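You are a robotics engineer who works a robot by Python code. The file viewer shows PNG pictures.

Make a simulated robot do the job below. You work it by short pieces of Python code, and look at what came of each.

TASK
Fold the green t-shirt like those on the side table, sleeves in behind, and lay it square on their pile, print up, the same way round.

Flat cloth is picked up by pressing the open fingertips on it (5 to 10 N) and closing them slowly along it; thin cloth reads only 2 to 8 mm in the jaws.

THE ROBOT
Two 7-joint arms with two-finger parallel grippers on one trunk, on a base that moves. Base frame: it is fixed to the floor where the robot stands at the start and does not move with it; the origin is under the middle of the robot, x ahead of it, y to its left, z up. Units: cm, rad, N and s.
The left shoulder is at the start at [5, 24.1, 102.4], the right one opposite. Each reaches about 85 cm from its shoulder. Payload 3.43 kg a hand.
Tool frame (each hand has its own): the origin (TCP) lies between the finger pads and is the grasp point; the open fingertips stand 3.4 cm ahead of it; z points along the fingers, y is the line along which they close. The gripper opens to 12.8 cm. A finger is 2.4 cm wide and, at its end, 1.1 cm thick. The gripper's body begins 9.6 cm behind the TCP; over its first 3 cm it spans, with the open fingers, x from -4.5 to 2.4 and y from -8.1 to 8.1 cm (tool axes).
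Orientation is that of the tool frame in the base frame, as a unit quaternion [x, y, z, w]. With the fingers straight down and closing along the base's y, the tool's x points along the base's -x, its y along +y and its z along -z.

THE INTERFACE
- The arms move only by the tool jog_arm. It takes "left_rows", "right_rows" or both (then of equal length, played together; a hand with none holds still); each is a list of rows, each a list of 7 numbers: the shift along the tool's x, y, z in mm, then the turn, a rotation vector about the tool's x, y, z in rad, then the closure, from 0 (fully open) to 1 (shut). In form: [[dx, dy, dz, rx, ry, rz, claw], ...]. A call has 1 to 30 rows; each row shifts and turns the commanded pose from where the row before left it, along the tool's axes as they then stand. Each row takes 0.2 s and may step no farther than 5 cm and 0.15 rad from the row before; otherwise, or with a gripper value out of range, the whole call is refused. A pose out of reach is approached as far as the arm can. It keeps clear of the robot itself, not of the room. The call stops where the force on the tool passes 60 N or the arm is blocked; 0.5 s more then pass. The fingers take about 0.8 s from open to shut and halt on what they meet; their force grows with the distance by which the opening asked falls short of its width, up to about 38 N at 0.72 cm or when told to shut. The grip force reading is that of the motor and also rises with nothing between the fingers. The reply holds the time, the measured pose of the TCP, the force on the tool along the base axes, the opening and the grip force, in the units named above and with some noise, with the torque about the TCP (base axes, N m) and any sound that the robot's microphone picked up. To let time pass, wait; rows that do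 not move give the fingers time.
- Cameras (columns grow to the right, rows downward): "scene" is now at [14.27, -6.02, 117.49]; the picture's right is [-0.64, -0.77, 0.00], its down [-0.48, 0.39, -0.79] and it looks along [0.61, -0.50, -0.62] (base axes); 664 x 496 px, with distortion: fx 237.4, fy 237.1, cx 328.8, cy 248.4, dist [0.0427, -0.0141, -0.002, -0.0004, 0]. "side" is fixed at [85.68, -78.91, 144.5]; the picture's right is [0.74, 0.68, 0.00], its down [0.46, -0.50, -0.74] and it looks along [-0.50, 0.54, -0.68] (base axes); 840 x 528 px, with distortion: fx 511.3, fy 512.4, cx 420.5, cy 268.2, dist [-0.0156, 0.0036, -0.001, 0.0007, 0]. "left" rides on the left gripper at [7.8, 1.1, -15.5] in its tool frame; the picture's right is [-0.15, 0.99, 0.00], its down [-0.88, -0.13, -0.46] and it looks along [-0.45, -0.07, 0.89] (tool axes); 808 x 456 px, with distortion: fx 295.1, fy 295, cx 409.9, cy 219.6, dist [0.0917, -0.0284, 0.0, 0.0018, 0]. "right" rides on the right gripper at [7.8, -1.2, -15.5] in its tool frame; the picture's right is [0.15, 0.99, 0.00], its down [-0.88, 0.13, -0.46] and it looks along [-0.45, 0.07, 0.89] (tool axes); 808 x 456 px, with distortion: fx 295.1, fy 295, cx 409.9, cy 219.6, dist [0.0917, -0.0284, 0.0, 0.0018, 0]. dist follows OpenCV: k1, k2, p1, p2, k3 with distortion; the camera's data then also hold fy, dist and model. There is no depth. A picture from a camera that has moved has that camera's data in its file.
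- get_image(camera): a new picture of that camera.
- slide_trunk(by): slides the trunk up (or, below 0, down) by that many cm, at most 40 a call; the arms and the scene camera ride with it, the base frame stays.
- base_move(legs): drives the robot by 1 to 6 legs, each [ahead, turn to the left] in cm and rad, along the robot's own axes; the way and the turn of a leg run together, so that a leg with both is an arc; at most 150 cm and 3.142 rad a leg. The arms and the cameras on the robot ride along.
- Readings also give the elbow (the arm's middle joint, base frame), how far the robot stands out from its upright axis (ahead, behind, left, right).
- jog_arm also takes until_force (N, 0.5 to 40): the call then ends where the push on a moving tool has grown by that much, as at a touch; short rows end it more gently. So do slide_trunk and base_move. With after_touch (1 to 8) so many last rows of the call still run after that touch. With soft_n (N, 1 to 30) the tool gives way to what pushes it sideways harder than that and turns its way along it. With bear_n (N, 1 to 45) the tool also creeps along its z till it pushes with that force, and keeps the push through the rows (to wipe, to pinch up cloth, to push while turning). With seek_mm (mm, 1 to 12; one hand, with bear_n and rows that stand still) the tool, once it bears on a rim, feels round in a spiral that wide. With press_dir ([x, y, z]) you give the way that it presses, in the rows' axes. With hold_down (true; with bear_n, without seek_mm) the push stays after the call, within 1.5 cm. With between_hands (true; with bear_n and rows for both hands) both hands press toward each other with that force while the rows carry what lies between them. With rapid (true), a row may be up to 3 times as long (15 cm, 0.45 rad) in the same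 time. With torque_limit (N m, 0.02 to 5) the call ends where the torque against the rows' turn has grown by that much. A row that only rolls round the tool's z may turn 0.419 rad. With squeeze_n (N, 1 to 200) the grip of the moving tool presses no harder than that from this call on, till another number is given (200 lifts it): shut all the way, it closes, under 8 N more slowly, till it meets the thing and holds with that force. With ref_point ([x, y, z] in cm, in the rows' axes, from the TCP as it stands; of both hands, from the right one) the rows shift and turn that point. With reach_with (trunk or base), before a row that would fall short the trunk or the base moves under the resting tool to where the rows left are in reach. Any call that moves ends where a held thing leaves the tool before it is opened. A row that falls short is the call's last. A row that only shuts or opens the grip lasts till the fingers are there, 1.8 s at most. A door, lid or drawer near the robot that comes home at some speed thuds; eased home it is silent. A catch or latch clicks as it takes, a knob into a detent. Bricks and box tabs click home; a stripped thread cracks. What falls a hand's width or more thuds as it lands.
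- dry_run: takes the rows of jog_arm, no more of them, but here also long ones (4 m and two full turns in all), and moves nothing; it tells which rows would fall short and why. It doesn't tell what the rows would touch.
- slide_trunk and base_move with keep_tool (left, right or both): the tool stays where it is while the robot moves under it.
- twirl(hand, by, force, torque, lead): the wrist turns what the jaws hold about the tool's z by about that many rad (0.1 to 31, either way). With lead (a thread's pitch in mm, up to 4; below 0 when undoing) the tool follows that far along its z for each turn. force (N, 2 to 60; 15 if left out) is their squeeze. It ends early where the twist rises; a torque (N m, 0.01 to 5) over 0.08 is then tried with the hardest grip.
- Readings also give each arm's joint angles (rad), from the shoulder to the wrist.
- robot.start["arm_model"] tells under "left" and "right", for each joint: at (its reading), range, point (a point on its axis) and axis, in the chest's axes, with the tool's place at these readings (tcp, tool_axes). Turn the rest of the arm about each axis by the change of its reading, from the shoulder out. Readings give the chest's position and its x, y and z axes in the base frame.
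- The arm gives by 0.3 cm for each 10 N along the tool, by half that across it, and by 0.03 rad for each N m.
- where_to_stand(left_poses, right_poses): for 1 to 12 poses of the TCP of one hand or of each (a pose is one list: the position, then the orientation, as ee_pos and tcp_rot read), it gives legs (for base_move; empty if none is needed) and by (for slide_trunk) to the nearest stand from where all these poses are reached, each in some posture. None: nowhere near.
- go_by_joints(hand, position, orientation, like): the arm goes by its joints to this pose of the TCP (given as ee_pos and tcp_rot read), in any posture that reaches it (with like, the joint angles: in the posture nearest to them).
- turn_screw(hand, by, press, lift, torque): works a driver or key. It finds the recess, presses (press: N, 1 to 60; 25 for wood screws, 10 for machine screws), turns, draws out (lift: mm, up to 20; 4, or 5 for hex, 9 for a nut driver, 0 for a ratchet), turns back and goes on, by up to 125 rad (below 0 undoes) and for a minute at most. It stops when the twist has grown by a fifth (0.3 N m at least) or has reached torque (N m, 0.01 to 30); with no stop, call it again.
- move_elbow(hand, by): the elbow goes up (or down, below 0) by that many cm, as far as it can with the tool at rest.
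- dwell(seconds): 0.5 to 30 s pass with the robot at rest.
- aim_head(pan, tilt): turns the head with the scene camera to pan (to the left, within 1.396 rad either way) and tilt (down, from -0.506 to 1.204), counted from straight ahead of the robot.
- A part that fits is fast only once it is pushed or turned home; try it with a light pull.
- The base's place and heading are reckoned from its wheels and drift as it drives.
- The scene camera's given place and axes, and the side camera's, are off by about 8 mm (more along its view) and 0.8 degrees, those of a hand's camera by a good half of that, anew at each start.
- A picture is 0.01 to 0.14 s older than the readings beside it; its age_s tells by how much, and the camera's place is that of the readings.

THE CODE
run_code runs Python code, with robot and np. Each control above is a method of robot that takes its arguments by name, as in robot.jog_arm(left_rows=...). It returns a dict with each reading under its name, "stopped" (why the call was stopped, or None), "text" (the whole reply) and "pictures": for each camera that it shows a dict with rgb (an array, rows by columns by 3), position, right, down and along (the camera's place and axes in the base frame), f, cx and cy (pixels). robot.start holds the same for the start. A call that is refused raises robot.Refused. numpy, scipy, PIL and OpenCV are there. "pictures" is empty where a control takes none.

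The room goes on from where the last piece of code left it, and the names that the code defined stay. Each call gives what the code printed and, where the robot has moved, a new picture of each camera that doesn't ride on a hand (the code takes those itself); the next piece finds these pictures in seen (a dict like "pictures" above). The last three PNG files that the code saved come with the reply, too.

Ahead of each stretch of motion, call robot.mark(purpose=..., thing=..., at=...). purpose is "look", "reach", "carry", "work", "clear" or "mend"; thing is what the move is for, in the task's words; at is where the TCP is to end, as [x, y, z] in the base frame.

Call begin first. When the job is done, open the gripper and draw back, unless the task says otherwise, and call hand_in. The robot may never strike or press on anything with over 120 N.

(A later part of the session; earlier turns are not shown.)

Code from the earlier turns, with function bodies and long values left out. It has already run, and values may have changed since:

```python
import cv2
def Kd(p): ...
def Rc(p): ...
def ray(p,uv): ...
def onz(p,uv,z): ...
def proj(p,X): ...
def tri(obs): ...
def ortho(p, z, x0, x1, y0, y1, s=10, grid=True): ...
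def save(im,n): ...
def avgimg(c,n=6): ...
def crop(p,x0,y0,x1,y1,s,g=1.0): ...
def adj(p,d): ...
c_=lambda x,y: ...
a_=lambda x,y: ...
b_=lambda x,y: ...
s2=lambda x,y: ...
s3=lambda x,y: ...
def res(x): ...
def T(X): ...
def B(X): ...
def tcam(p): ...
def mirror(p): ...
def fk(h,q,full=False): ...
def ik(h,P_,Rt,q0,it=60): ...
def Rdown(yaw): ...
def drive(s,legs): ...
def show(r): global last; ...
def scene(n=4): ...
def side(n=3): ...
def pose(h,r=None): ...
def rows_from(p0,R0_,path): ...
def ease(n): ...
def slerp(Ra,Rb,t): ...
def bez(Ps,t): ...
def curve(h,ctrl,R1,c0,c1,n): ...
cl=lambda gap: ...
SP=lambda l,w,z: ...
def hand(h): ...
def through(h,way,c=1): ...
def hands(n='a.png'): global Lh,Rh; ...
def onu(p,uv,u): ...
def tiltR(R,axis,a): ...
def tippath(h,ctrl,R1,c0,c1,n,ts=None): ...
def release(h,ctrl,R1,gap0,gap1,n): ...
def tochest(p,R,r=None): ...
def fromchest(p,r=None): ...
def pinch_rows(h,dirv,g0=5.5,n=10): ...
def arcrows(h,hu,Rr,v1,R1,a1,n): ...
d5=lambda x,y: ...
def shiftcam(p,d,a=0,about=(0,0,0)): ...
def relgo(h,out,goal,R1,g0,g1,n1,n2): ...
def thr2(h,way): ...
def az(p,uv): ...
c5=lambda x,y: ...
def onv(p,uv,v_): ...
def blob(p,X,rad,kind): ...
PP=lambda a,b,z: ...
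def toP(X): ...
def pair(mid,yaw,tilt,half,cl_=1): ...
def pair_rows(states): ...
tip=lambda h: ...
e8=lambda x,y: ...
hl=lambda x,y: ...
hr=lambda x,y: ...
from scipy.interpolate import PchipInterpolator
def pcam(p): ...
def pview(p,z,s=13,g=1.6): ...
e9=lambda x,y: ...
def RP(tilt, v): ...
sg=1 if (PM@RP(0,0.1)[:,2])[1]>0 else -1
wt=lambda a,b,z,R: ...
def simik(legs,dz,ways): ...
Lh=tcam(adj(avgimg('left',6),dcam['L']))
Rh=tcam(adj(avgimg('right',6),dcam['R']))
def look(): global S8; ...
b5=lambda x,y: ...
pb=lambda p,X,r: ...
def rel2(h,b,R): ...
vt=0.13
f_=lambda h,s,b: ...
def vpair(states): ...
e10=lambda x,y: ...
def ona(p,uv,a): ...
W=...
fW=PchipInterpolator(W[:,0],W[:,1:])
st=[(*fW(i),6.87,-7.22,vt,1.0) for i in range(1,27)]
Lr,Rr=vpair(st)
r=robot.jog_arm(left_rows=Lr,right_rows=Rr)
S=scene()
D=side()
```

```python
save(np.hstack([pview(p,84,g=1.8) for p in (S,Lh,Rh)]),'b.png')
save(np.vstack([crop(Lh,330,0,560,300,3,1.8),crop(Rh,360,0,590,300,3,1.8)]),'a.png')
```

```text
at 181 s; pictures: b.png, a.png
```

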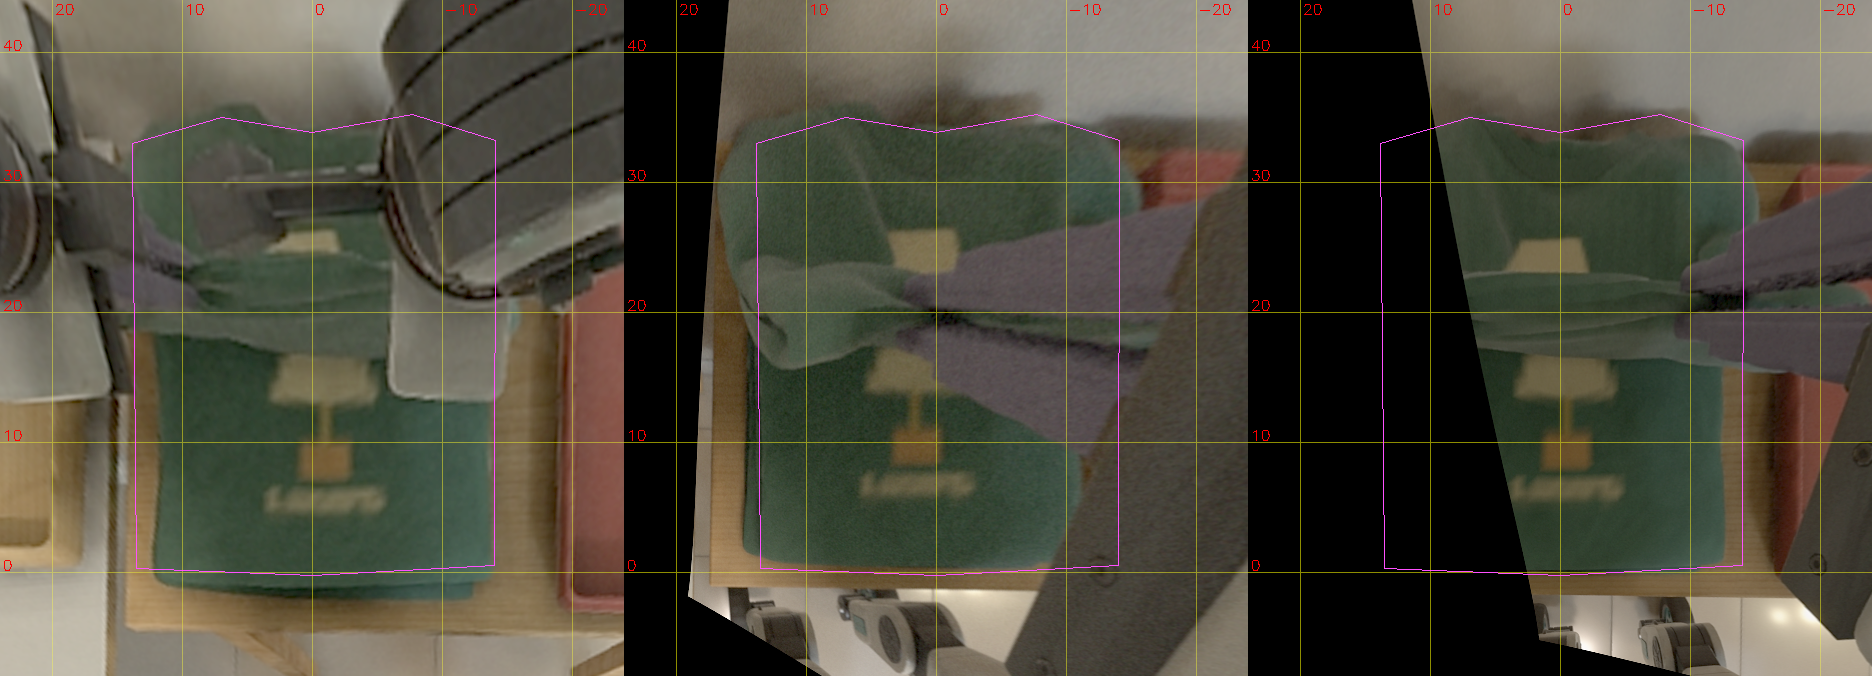

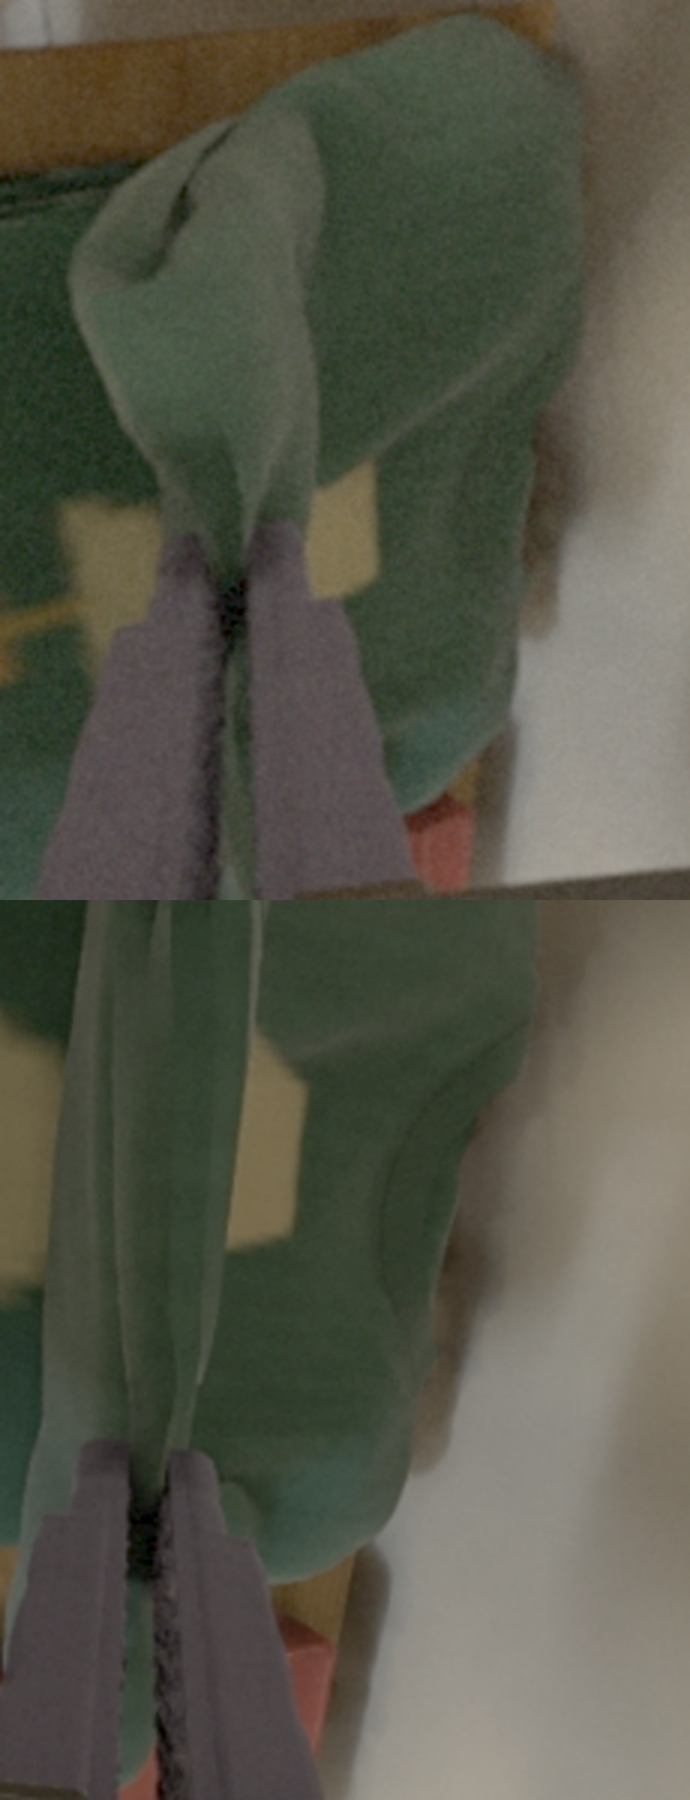

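```python
W=np.array([(0,15.05,94.7,0.47),(2,13.6,93.3,0.465),(7,8.2,88.0,0.45),(11,5.0,84.7,0.43),(13,4.2,83.6,0.42)])
fW=PchipInterpolator(W[:,0],W[:,1:])
st=[(*fW(i),6.83,-7.3,vt,1.0) for i in range(1,14)]
Lr,Rr=vpair(st)
print(robot.dry_run(left_rows=Lr,right_rows=Rr)['text'][:300])
robot.mark(purpose='carry',thing='green t-shirt',at=B(PP(2.8,0,86.7)).tolist())
r=robot.jog_arm(left_rows=Lr,right_rows=Rr);show(r)
look()
```

```text
every row is in reach
t 183.6 stopped None base [ 23.59 -37.13] -1.428 chest z 123.04
  left [ 42.27 -67.25  86.67] F [-0.28 -0.96  1.  ] gap 0.73 grip 33.1 q [ 0.56  0.88 -1.24  2.45 -2.72  1.48  2.93]
  right [ 27.41 -68.33  86.71] F [ 6.04 -2.44 -1.1 ] gap 0.73 grip 29.7 q [ 1.46  0.16 -2.07  2.22 -2.4   1.43  0.79]
[ 4.16  6.77 83.59] [ 4.18 -7.32 83.64]
at 188 s; pictures: scene, side, a.png, b.png, c.png
```

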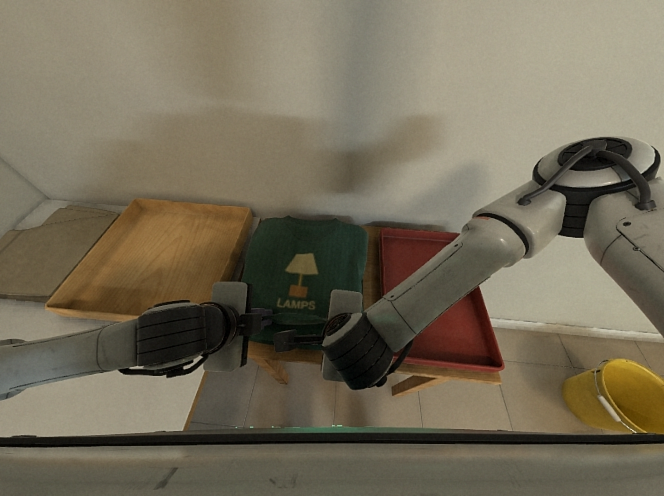

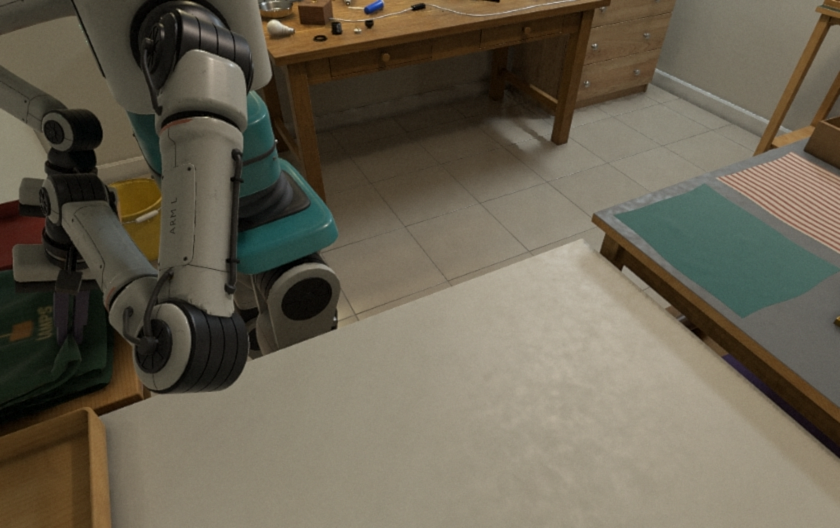

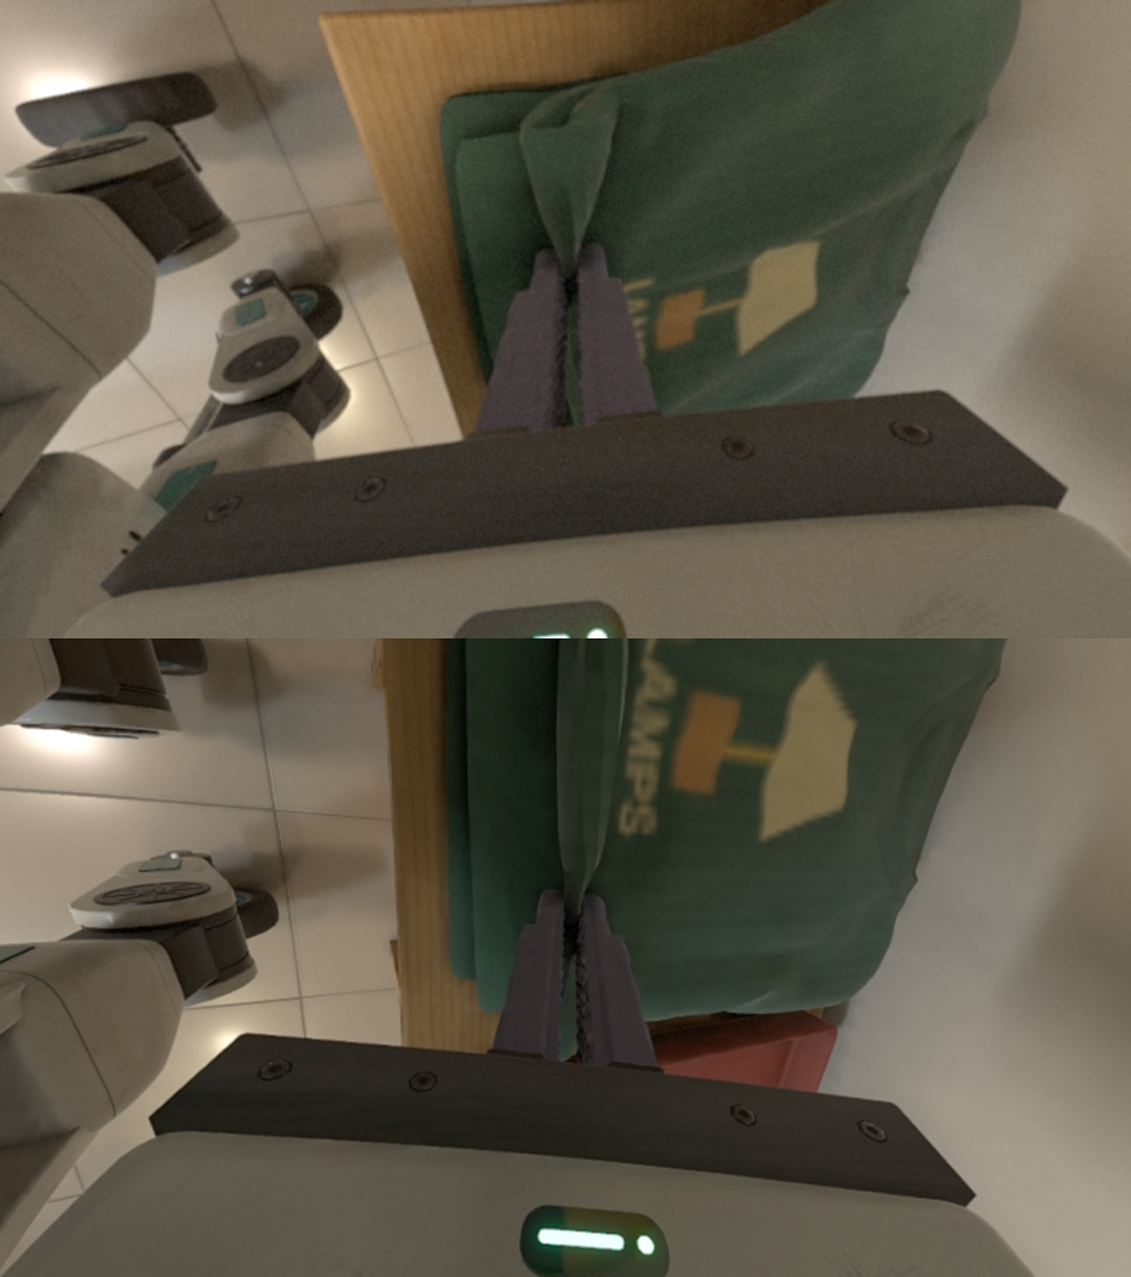

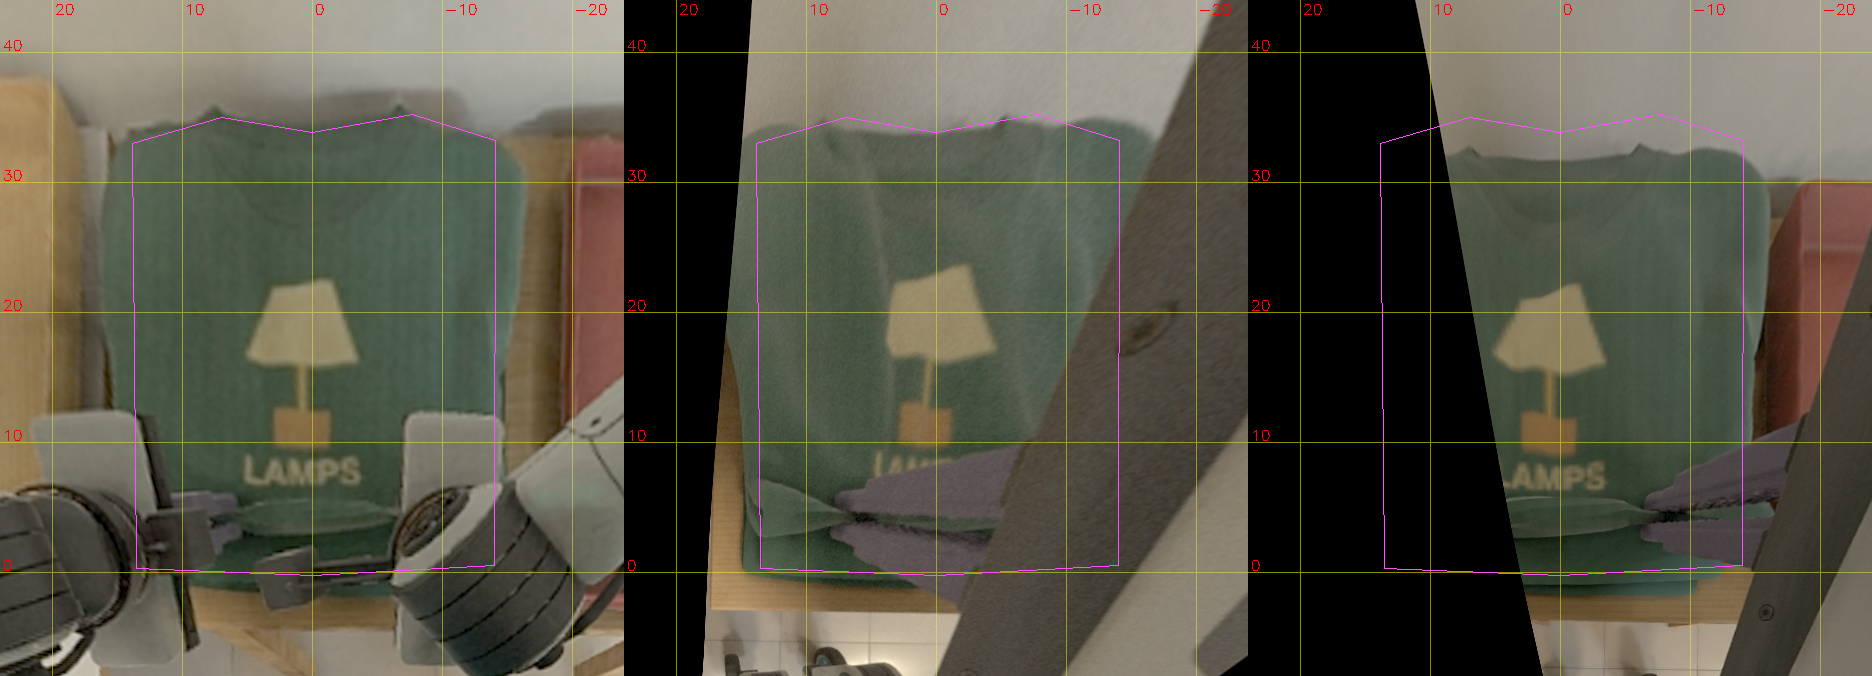

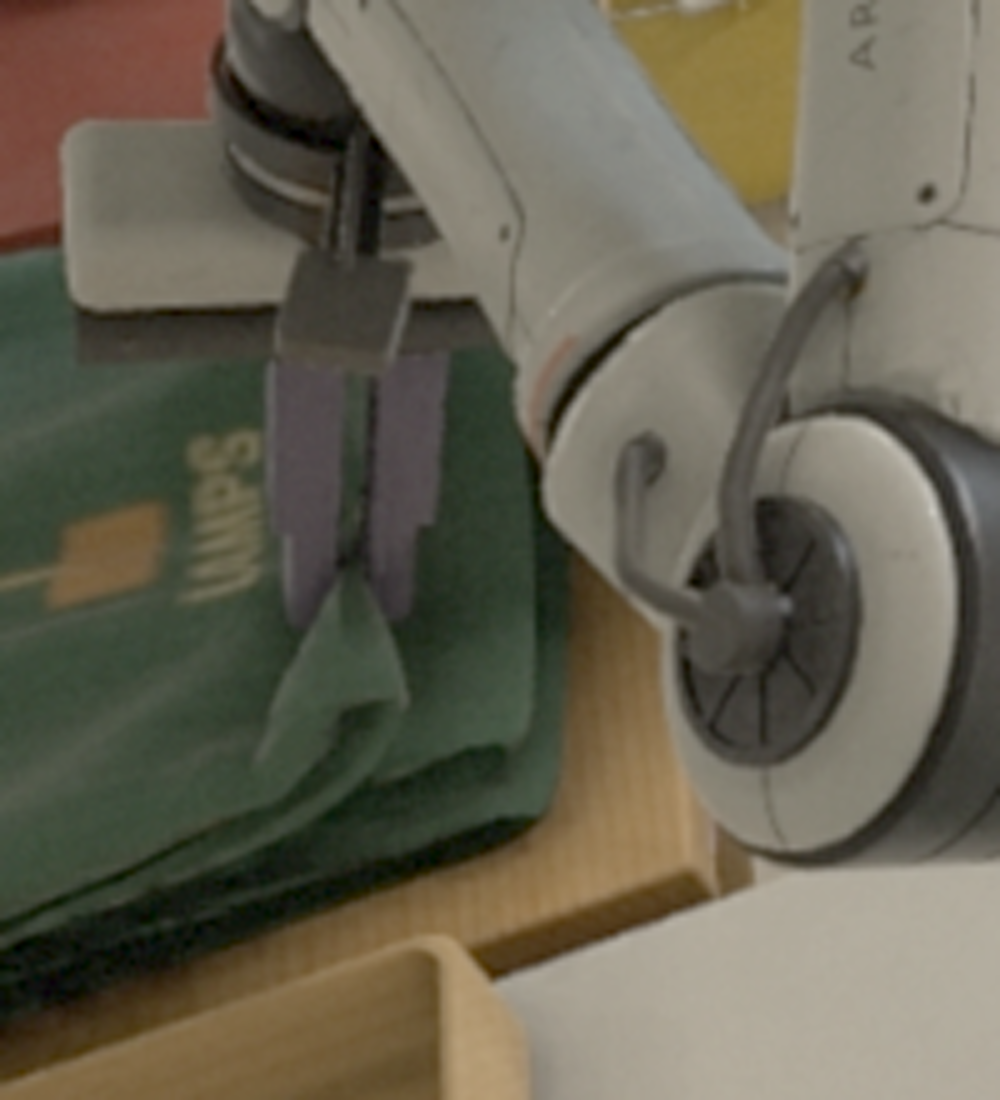

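```python
W=np.array([ # row,a,z,tilt,bL,bR,v,gap
 (0,4.17,83.6,0.42,6.78,-7.31,0.13,0.7),(1,4.0,83.8,0.42,6.78,-7.31,0.13,2.2),(3,3.3,84.9,0.38,6.8,-7.33,0.13,5.5),(5,3.0,86.8,0.30,6.9,-7.4,0.13,7.0),
 (8,4.5,91,0.22,8.5,-9,0.14,7.0),(12,10,94.5,0.18,15,-15.5,0.17,7.0),(16,16,95,0.15,21,-21.5,0.2,7.0)])
fW=PchipInterpolator(W[:,0],W[:,1:])
st=[(*fW(i)[:6],cl(fW(i)[6])) for i in range(1,17)]
Lr,Rr=vpair(st)
print(robot.dry_run(left_rows=Lr,right_rows=Rr)['text'][:700])
print(np.abs(np.array(Lr)).max(0))
```

```text
every row is in reach
[17.68 17.96 13.87  0.04  0.01  0.01  0.83]
at 192 s; pictures: scene, side
```

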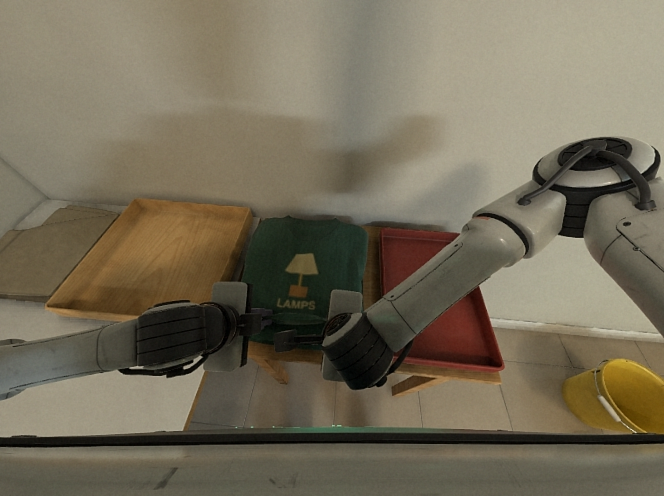

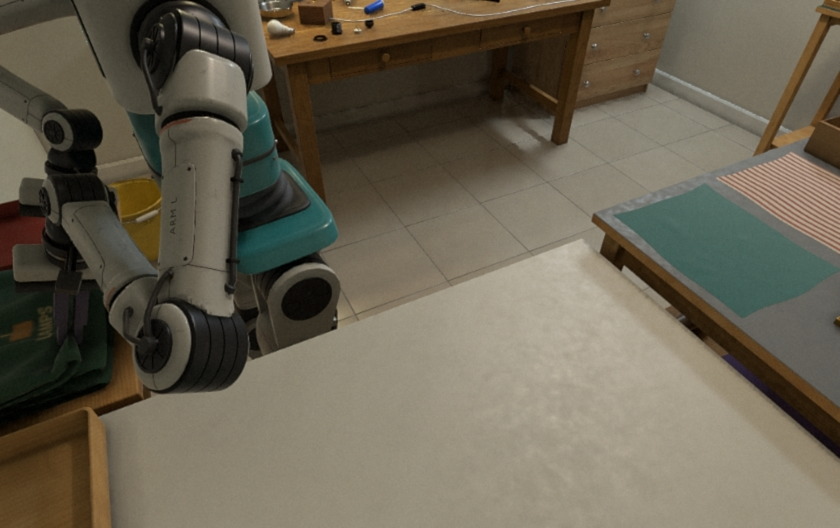

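```python
print(last['left_elbow'] if 'left_elbow' in last else [k for k in last if 'elbow' in k])
Lr=[[0,0,0,0,0,0,cl(2.2)]]+Lr;Rr=[[0,0,0,0,0,0,cl(2.2)]]+Rr
robot.mark(purpose='clear',thing='green t-shirt',at=B(PP(15.5,-22,98.3)).tolist())
r=robot.jog_arm(left_rows=Lr,right_rows=Rr);show(r)
look()
```

```text
[51.4, -69.4, 105.4]
t 196.3 stopped None base [ 23.59 -37.13] -1.428 chest z 123.03
  left [ 57.55 -78.93  98.37] F [-1.47  0.52  0.5 ] gap 7.02 grip 0.0 q [ 0.91  1.   -0.79  1.89 -1.77  1.62  2.23]
  right [ 13.82 -82.19  98.2 ] F [ 2.67 -1.14 -0.5 ] gap 7.05 grip 0.0 q [ 1.71  0.9  -1.8   2.07 -1.63  1.19 -0.3 ]
[16.02 20.92 95.07] [ 16.13 -21.59  94.9 ]
at 196 s; pictures: scene, side, a.png, b.png, c.png
```

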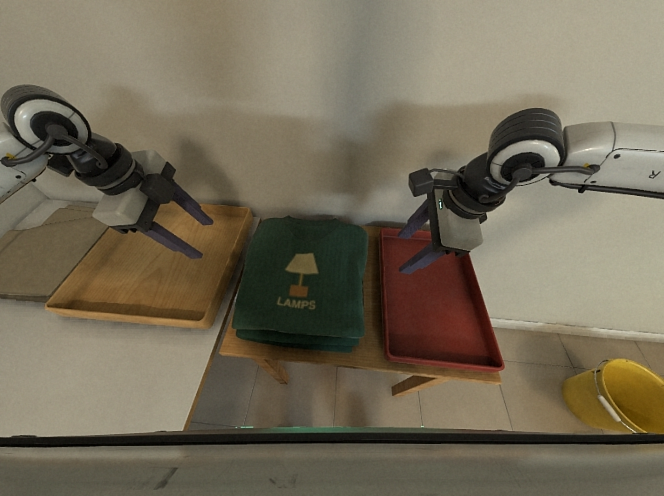

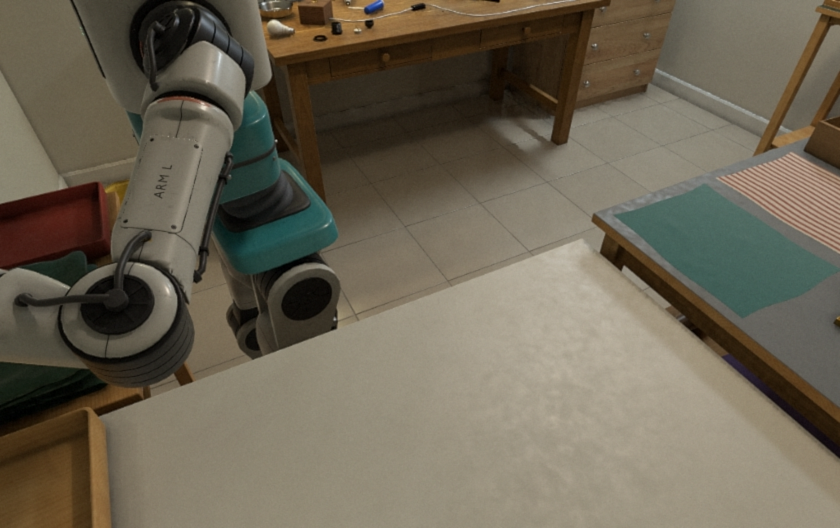

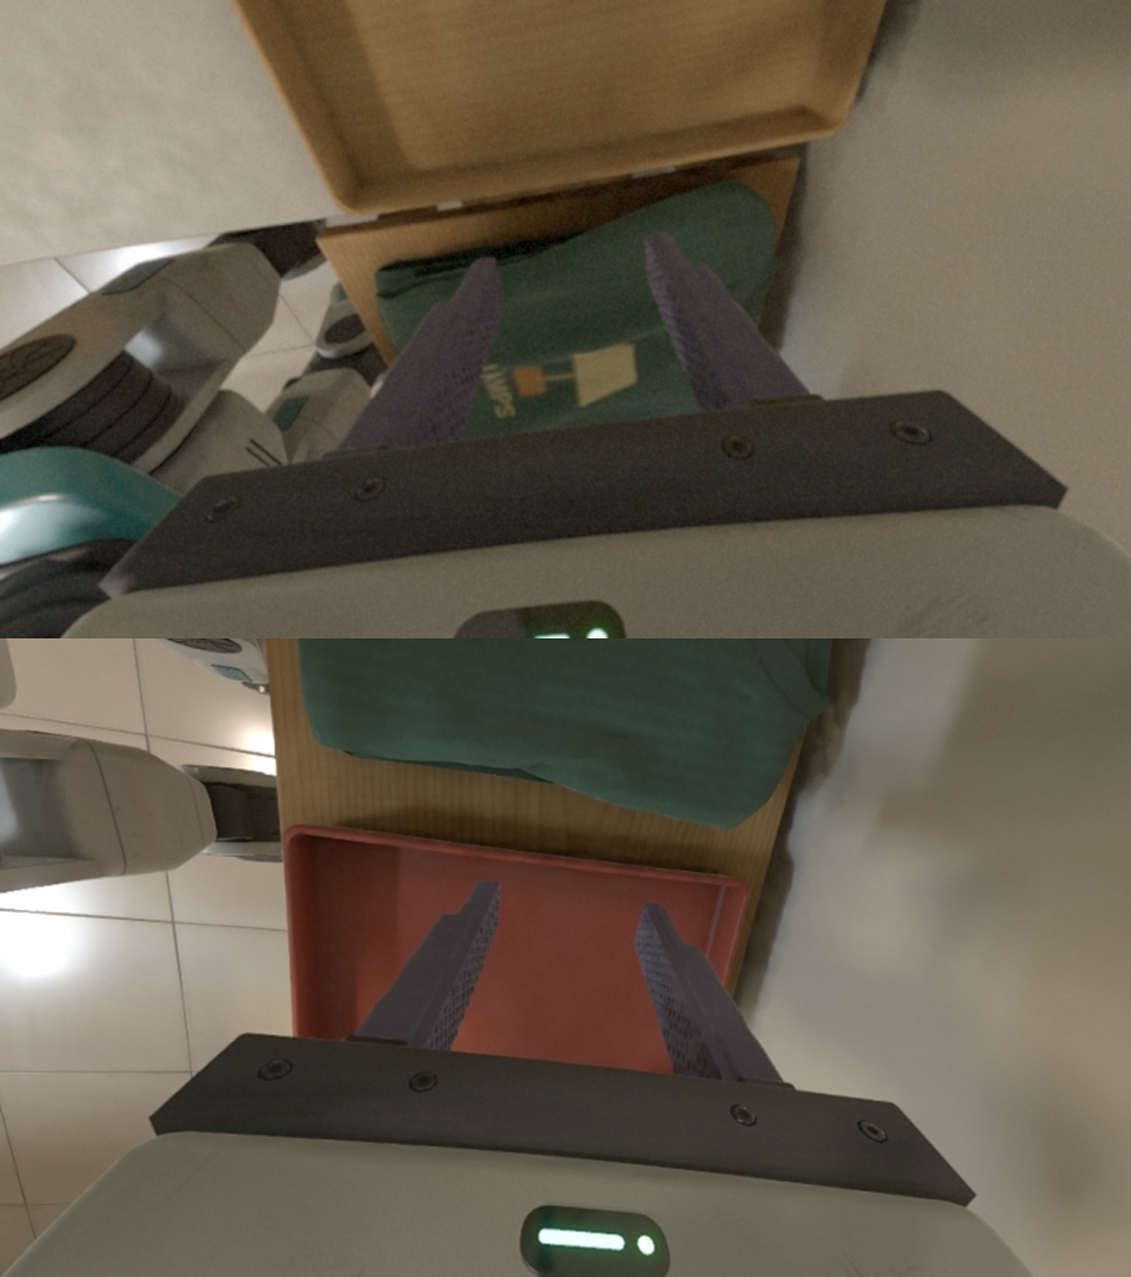

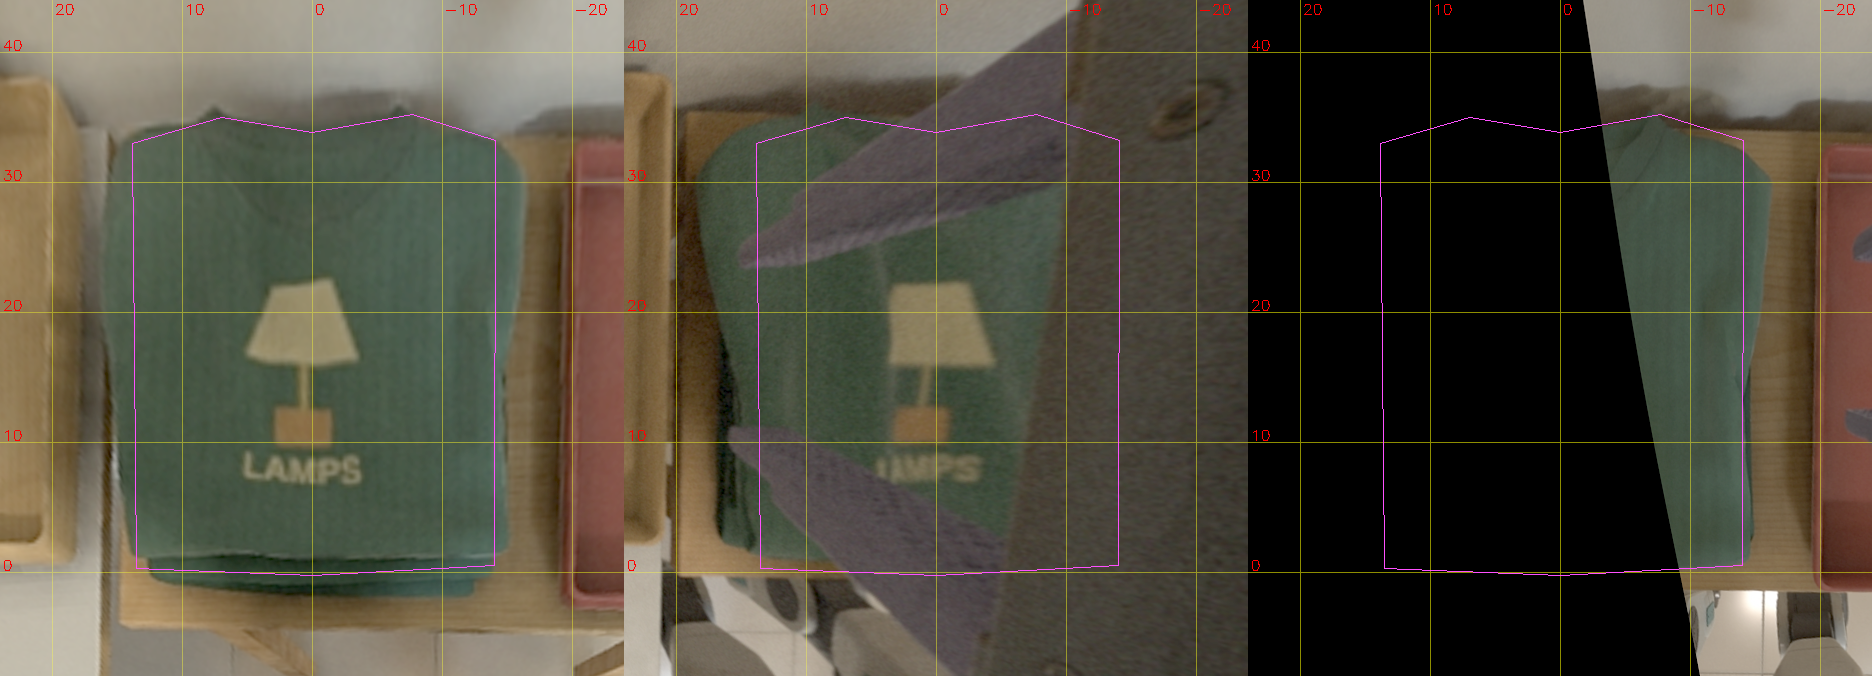

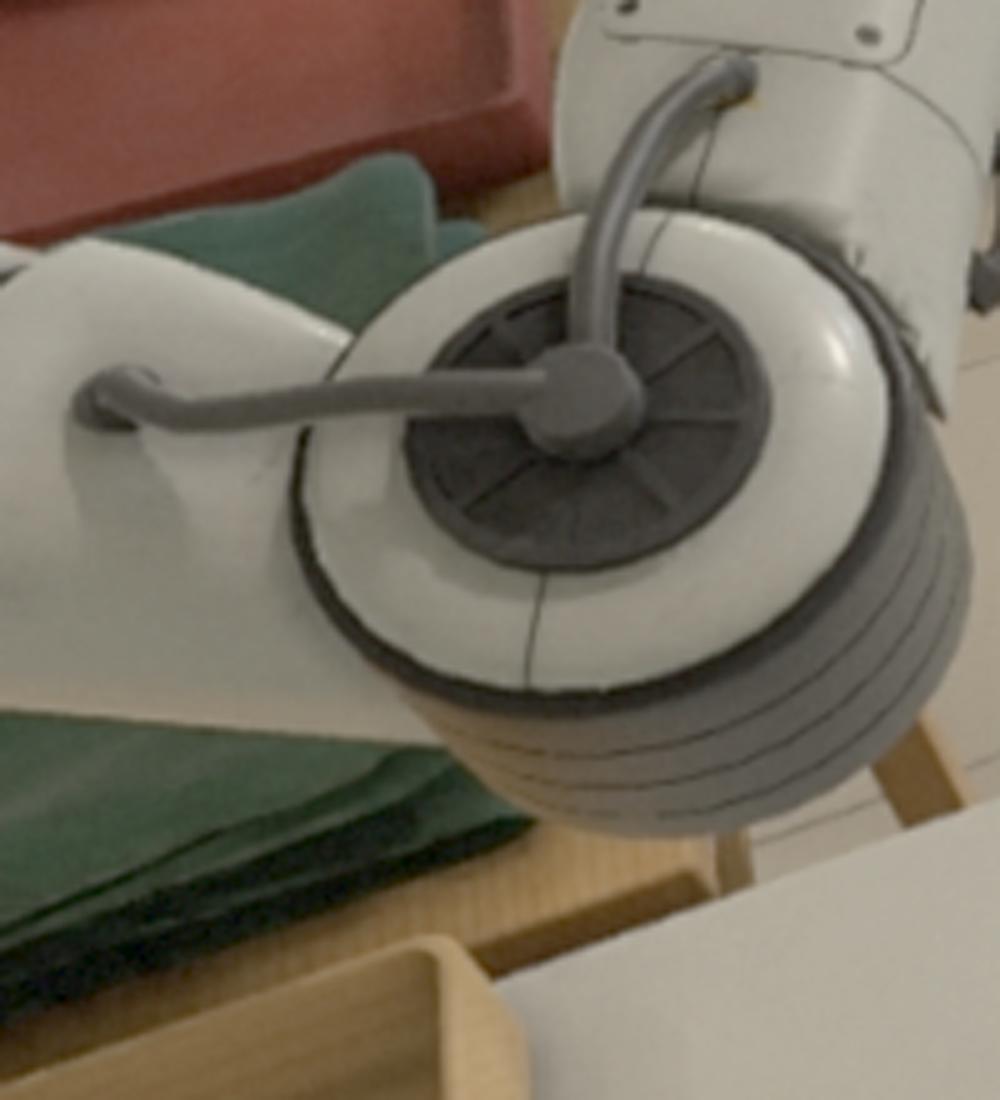

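```python
S8=scene(8)
for p in (S8,Lh,Rh): print(pcam(p)['position'])
save(crop(S8,215,195,395,375,6,1.8),'a.png')
save(np.vstack([crop(Lh,250,100,590,300,4,2.0),crop(Rh,200,0,620,200,4*340/420,2.0)[:, :1360]]),'b.png')
save(np.vstack([np.hstack([pview(p,z,s=10,g=1.9) for p in (S8,Lh,Rh)]) for z in (79,81)]),'c.png')
```

```text
[-13.64  -8.15 135.73]
[ 14.43  32.21 112.08]
[ 12.15 -17.62 114.63]
at 196 s; pictures: a.png, b.png, c.png
```

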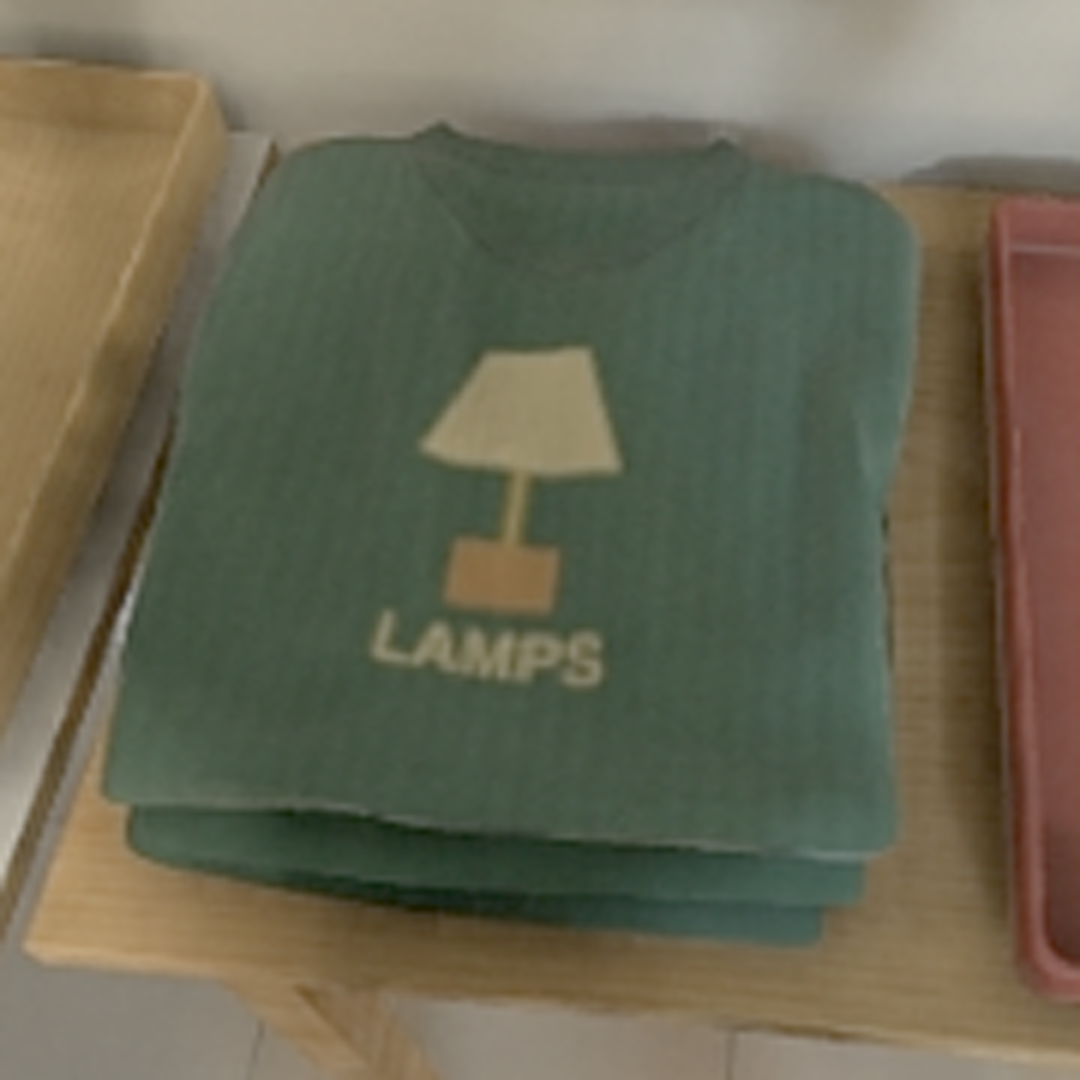

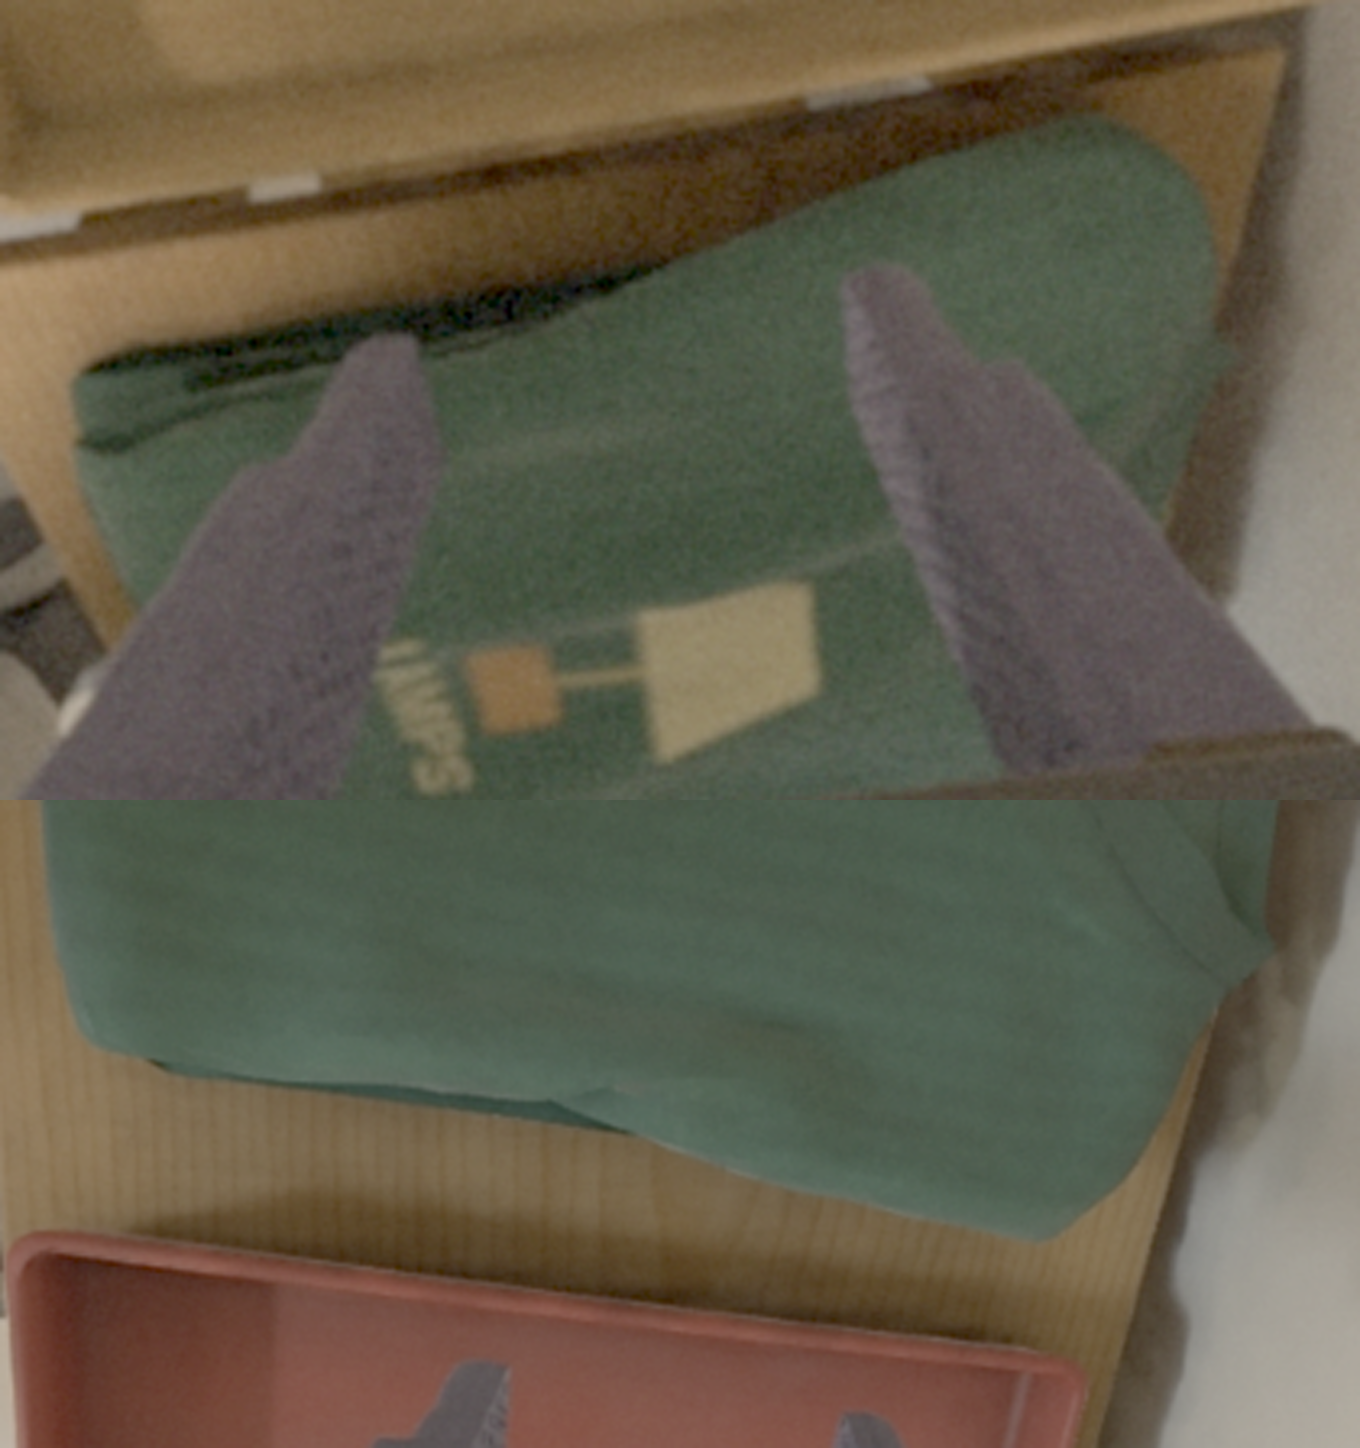

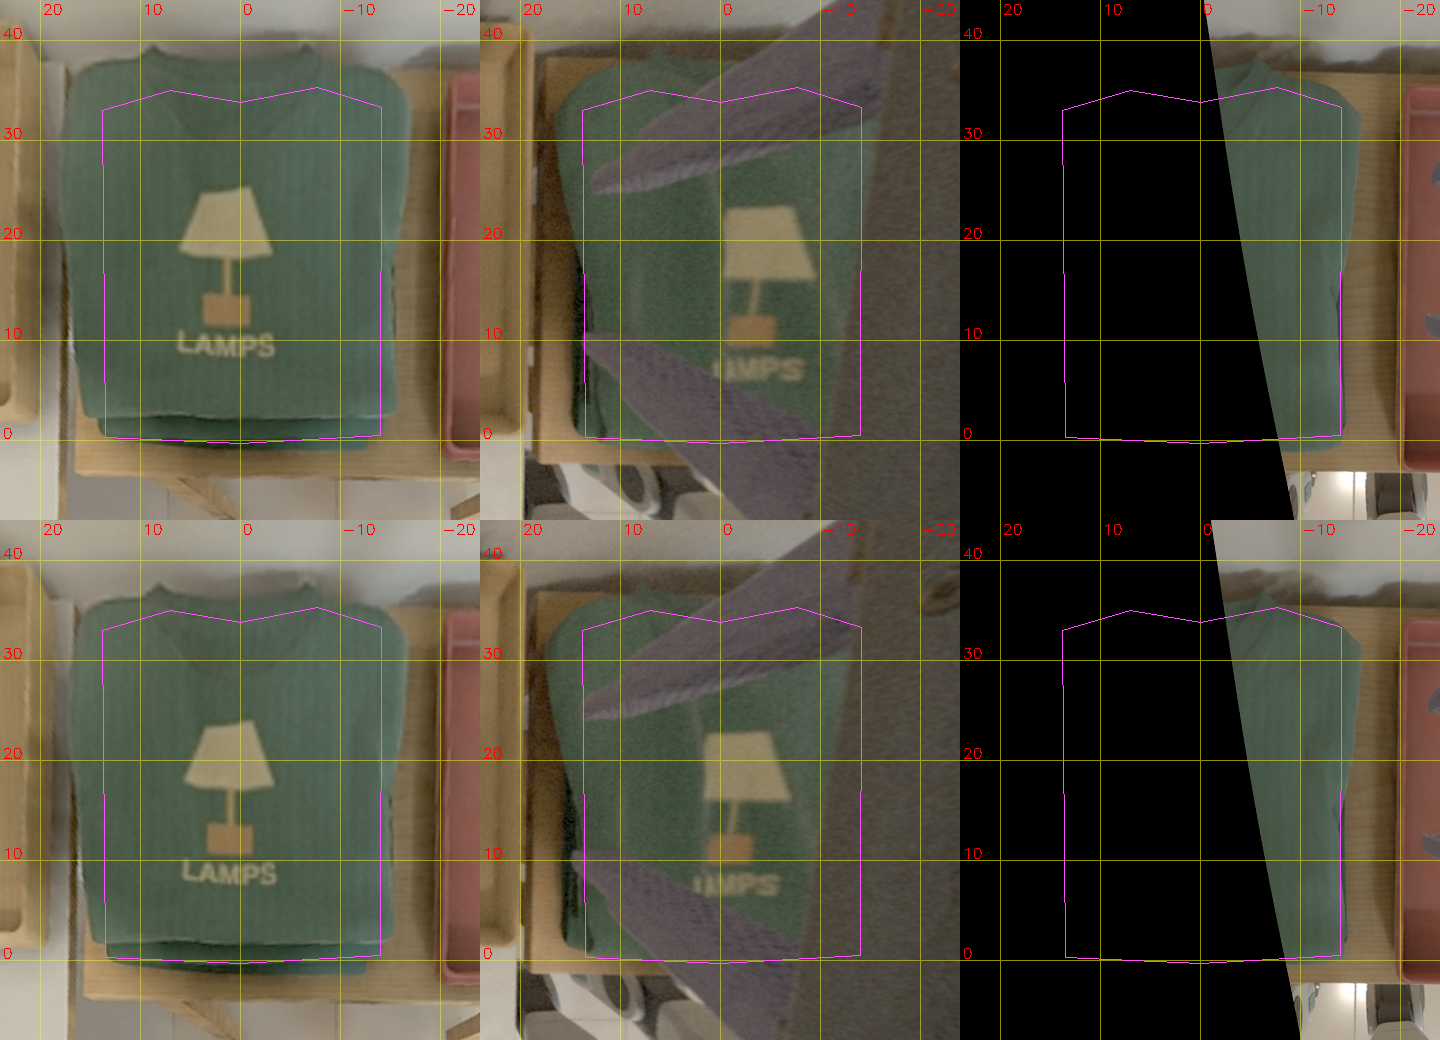

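```python
sa=lambda x,y:np.array((215+x/6-.42,195+y/6-.42))
lb=lambda x,y:np.array((250+x/4-.38,100+y/4-.38))
k=4*340/420
rb=lambda x,y:np.array((200+x/k-.35,(y-800)/k-.35))
def t2(name,obs):
    X,e=tri(obs);print(name,toP(X).round(1),e)
t2('shade top R',[(S8,sa(589,348)),(Lh,lb(820,690))])
t2('shade top L',[(S8,sa(486,352)),(Lh,lb(810,584))])
t2('shade bot R',[(S8,sa(624,470)),(Lh,lb(660,762))])
t2('base TR',[(S8,sa(560,548)),(Lh,lb(562,722))])
t2('base TL',[(S8,sa(452,538)),(Lh,lb(552,646))])
t2('base BR',[(S8,sa(553,613)),(Lh,lb(488,736))])
t2('base BL',[(S8,sa(443,605)),(Lh,lb(466,655))])
t2('neck L',[(S8,sa(441,122)),(Lh,lb(1240,355))])
t2('neck R',[(S8,sa(727,140)),(Rh,rb(1272,948))])
t2('fold L',[(S8,sa(105,795)),(Lh,lb(78,455))])
t2('fold R',[(S8,sa(893,845)),(Rh,rb(92,1040))])
t2('shoulder R',[(S8,sa(919,240)),(Rh,rb(1040,1238))])
t2('tray far corner',[(S8,sa(207,78)),(Lh,hl(838,132))])
t2('side table near L',[(S8,sa(25,945)),(Lh,hl(318,238))])
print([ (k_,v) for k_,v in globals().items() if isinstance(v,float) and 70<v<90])
```

```text
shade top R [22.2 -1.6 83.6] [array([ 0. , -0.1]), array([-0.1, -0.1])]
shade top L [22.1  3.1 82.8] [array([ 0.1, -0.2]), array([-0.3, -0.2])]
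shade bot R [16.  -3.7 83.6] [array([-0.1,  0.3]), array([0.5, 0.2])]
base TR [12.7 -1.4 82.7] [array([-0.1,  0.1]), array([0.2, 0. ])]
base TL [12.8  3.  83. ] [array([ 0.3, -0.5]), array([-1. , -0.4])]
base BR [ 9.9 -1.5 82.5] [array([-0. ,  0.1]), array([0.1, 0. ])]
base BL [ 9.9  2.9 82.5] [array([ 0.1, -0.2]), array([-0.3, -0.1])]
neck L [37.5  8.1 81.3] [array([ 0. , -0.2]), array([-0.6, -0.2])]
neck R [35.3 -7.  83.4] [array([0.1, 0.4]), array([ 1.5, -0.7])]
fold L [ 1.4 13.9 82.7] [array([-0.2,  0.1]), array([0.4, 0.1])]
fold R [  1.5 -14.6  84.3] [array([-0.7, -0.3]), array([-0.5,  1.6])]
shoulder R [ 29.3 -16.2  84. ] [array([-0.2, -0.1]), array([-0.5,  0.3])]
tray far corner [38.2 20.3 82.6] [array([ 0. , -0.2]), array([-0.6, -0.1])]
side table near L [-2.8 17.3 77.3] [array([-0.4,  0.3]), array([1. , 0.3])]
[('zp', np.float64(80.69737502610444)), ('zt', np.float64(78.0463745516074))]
at 196 s; pictures: none, as the robot has not moved
```

```python
st=[(16.05+(9-16.05)*t,95+(103-95)*t,0.15,20.92+6*t,-21.59-6*t,0.2,cl(7+5.8*min(1,t*1.5))) for t in ease(7)]
st=[(*s[:6],max(0.0,s[6])) for s in st]
Lr,Rr=vpair(st)
d=robot.dry_run(left_rows=Lr,right_rows=Rr)['text'];print(d[:400])
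if d.startswith('every row'):
    robot.mark(purpose='clear',thing='green t-shirt',at=B(PP(8.5,-28.3,106.3)).tolist())
    r=robot.jog_arm(left_rows=Lr,right_rows=Rr);show(r)
    look();save(crop(S8,190,180,420,390,5,1.6),'c.png')
```

```text
every row is in reach
t 198.0 stopped None base [ 23.58 -37.12] -1.428 chest z 123.11
  left [ 63.03 -71.44 106.32] F [-0.43 -0.27 -0.8 ] gap 12.74 grip 0.0 q [ 0.92  1.35 -0.64  2.05 -1.48  1.66  2.17]
  right [  7.39 -75.42 106.36] F [ 3.07 -0.77 -0.5 ] gap 12.8 grip 0.1 q [ 1.91  1.21 -1.7   2.34 -1.42  1.38 -0.35]
[  8.98  26.94 103.03] [  8.92 -27.52 103.07]
at 198 s; pictures: scene, side, a.png, b.png, c.png
```

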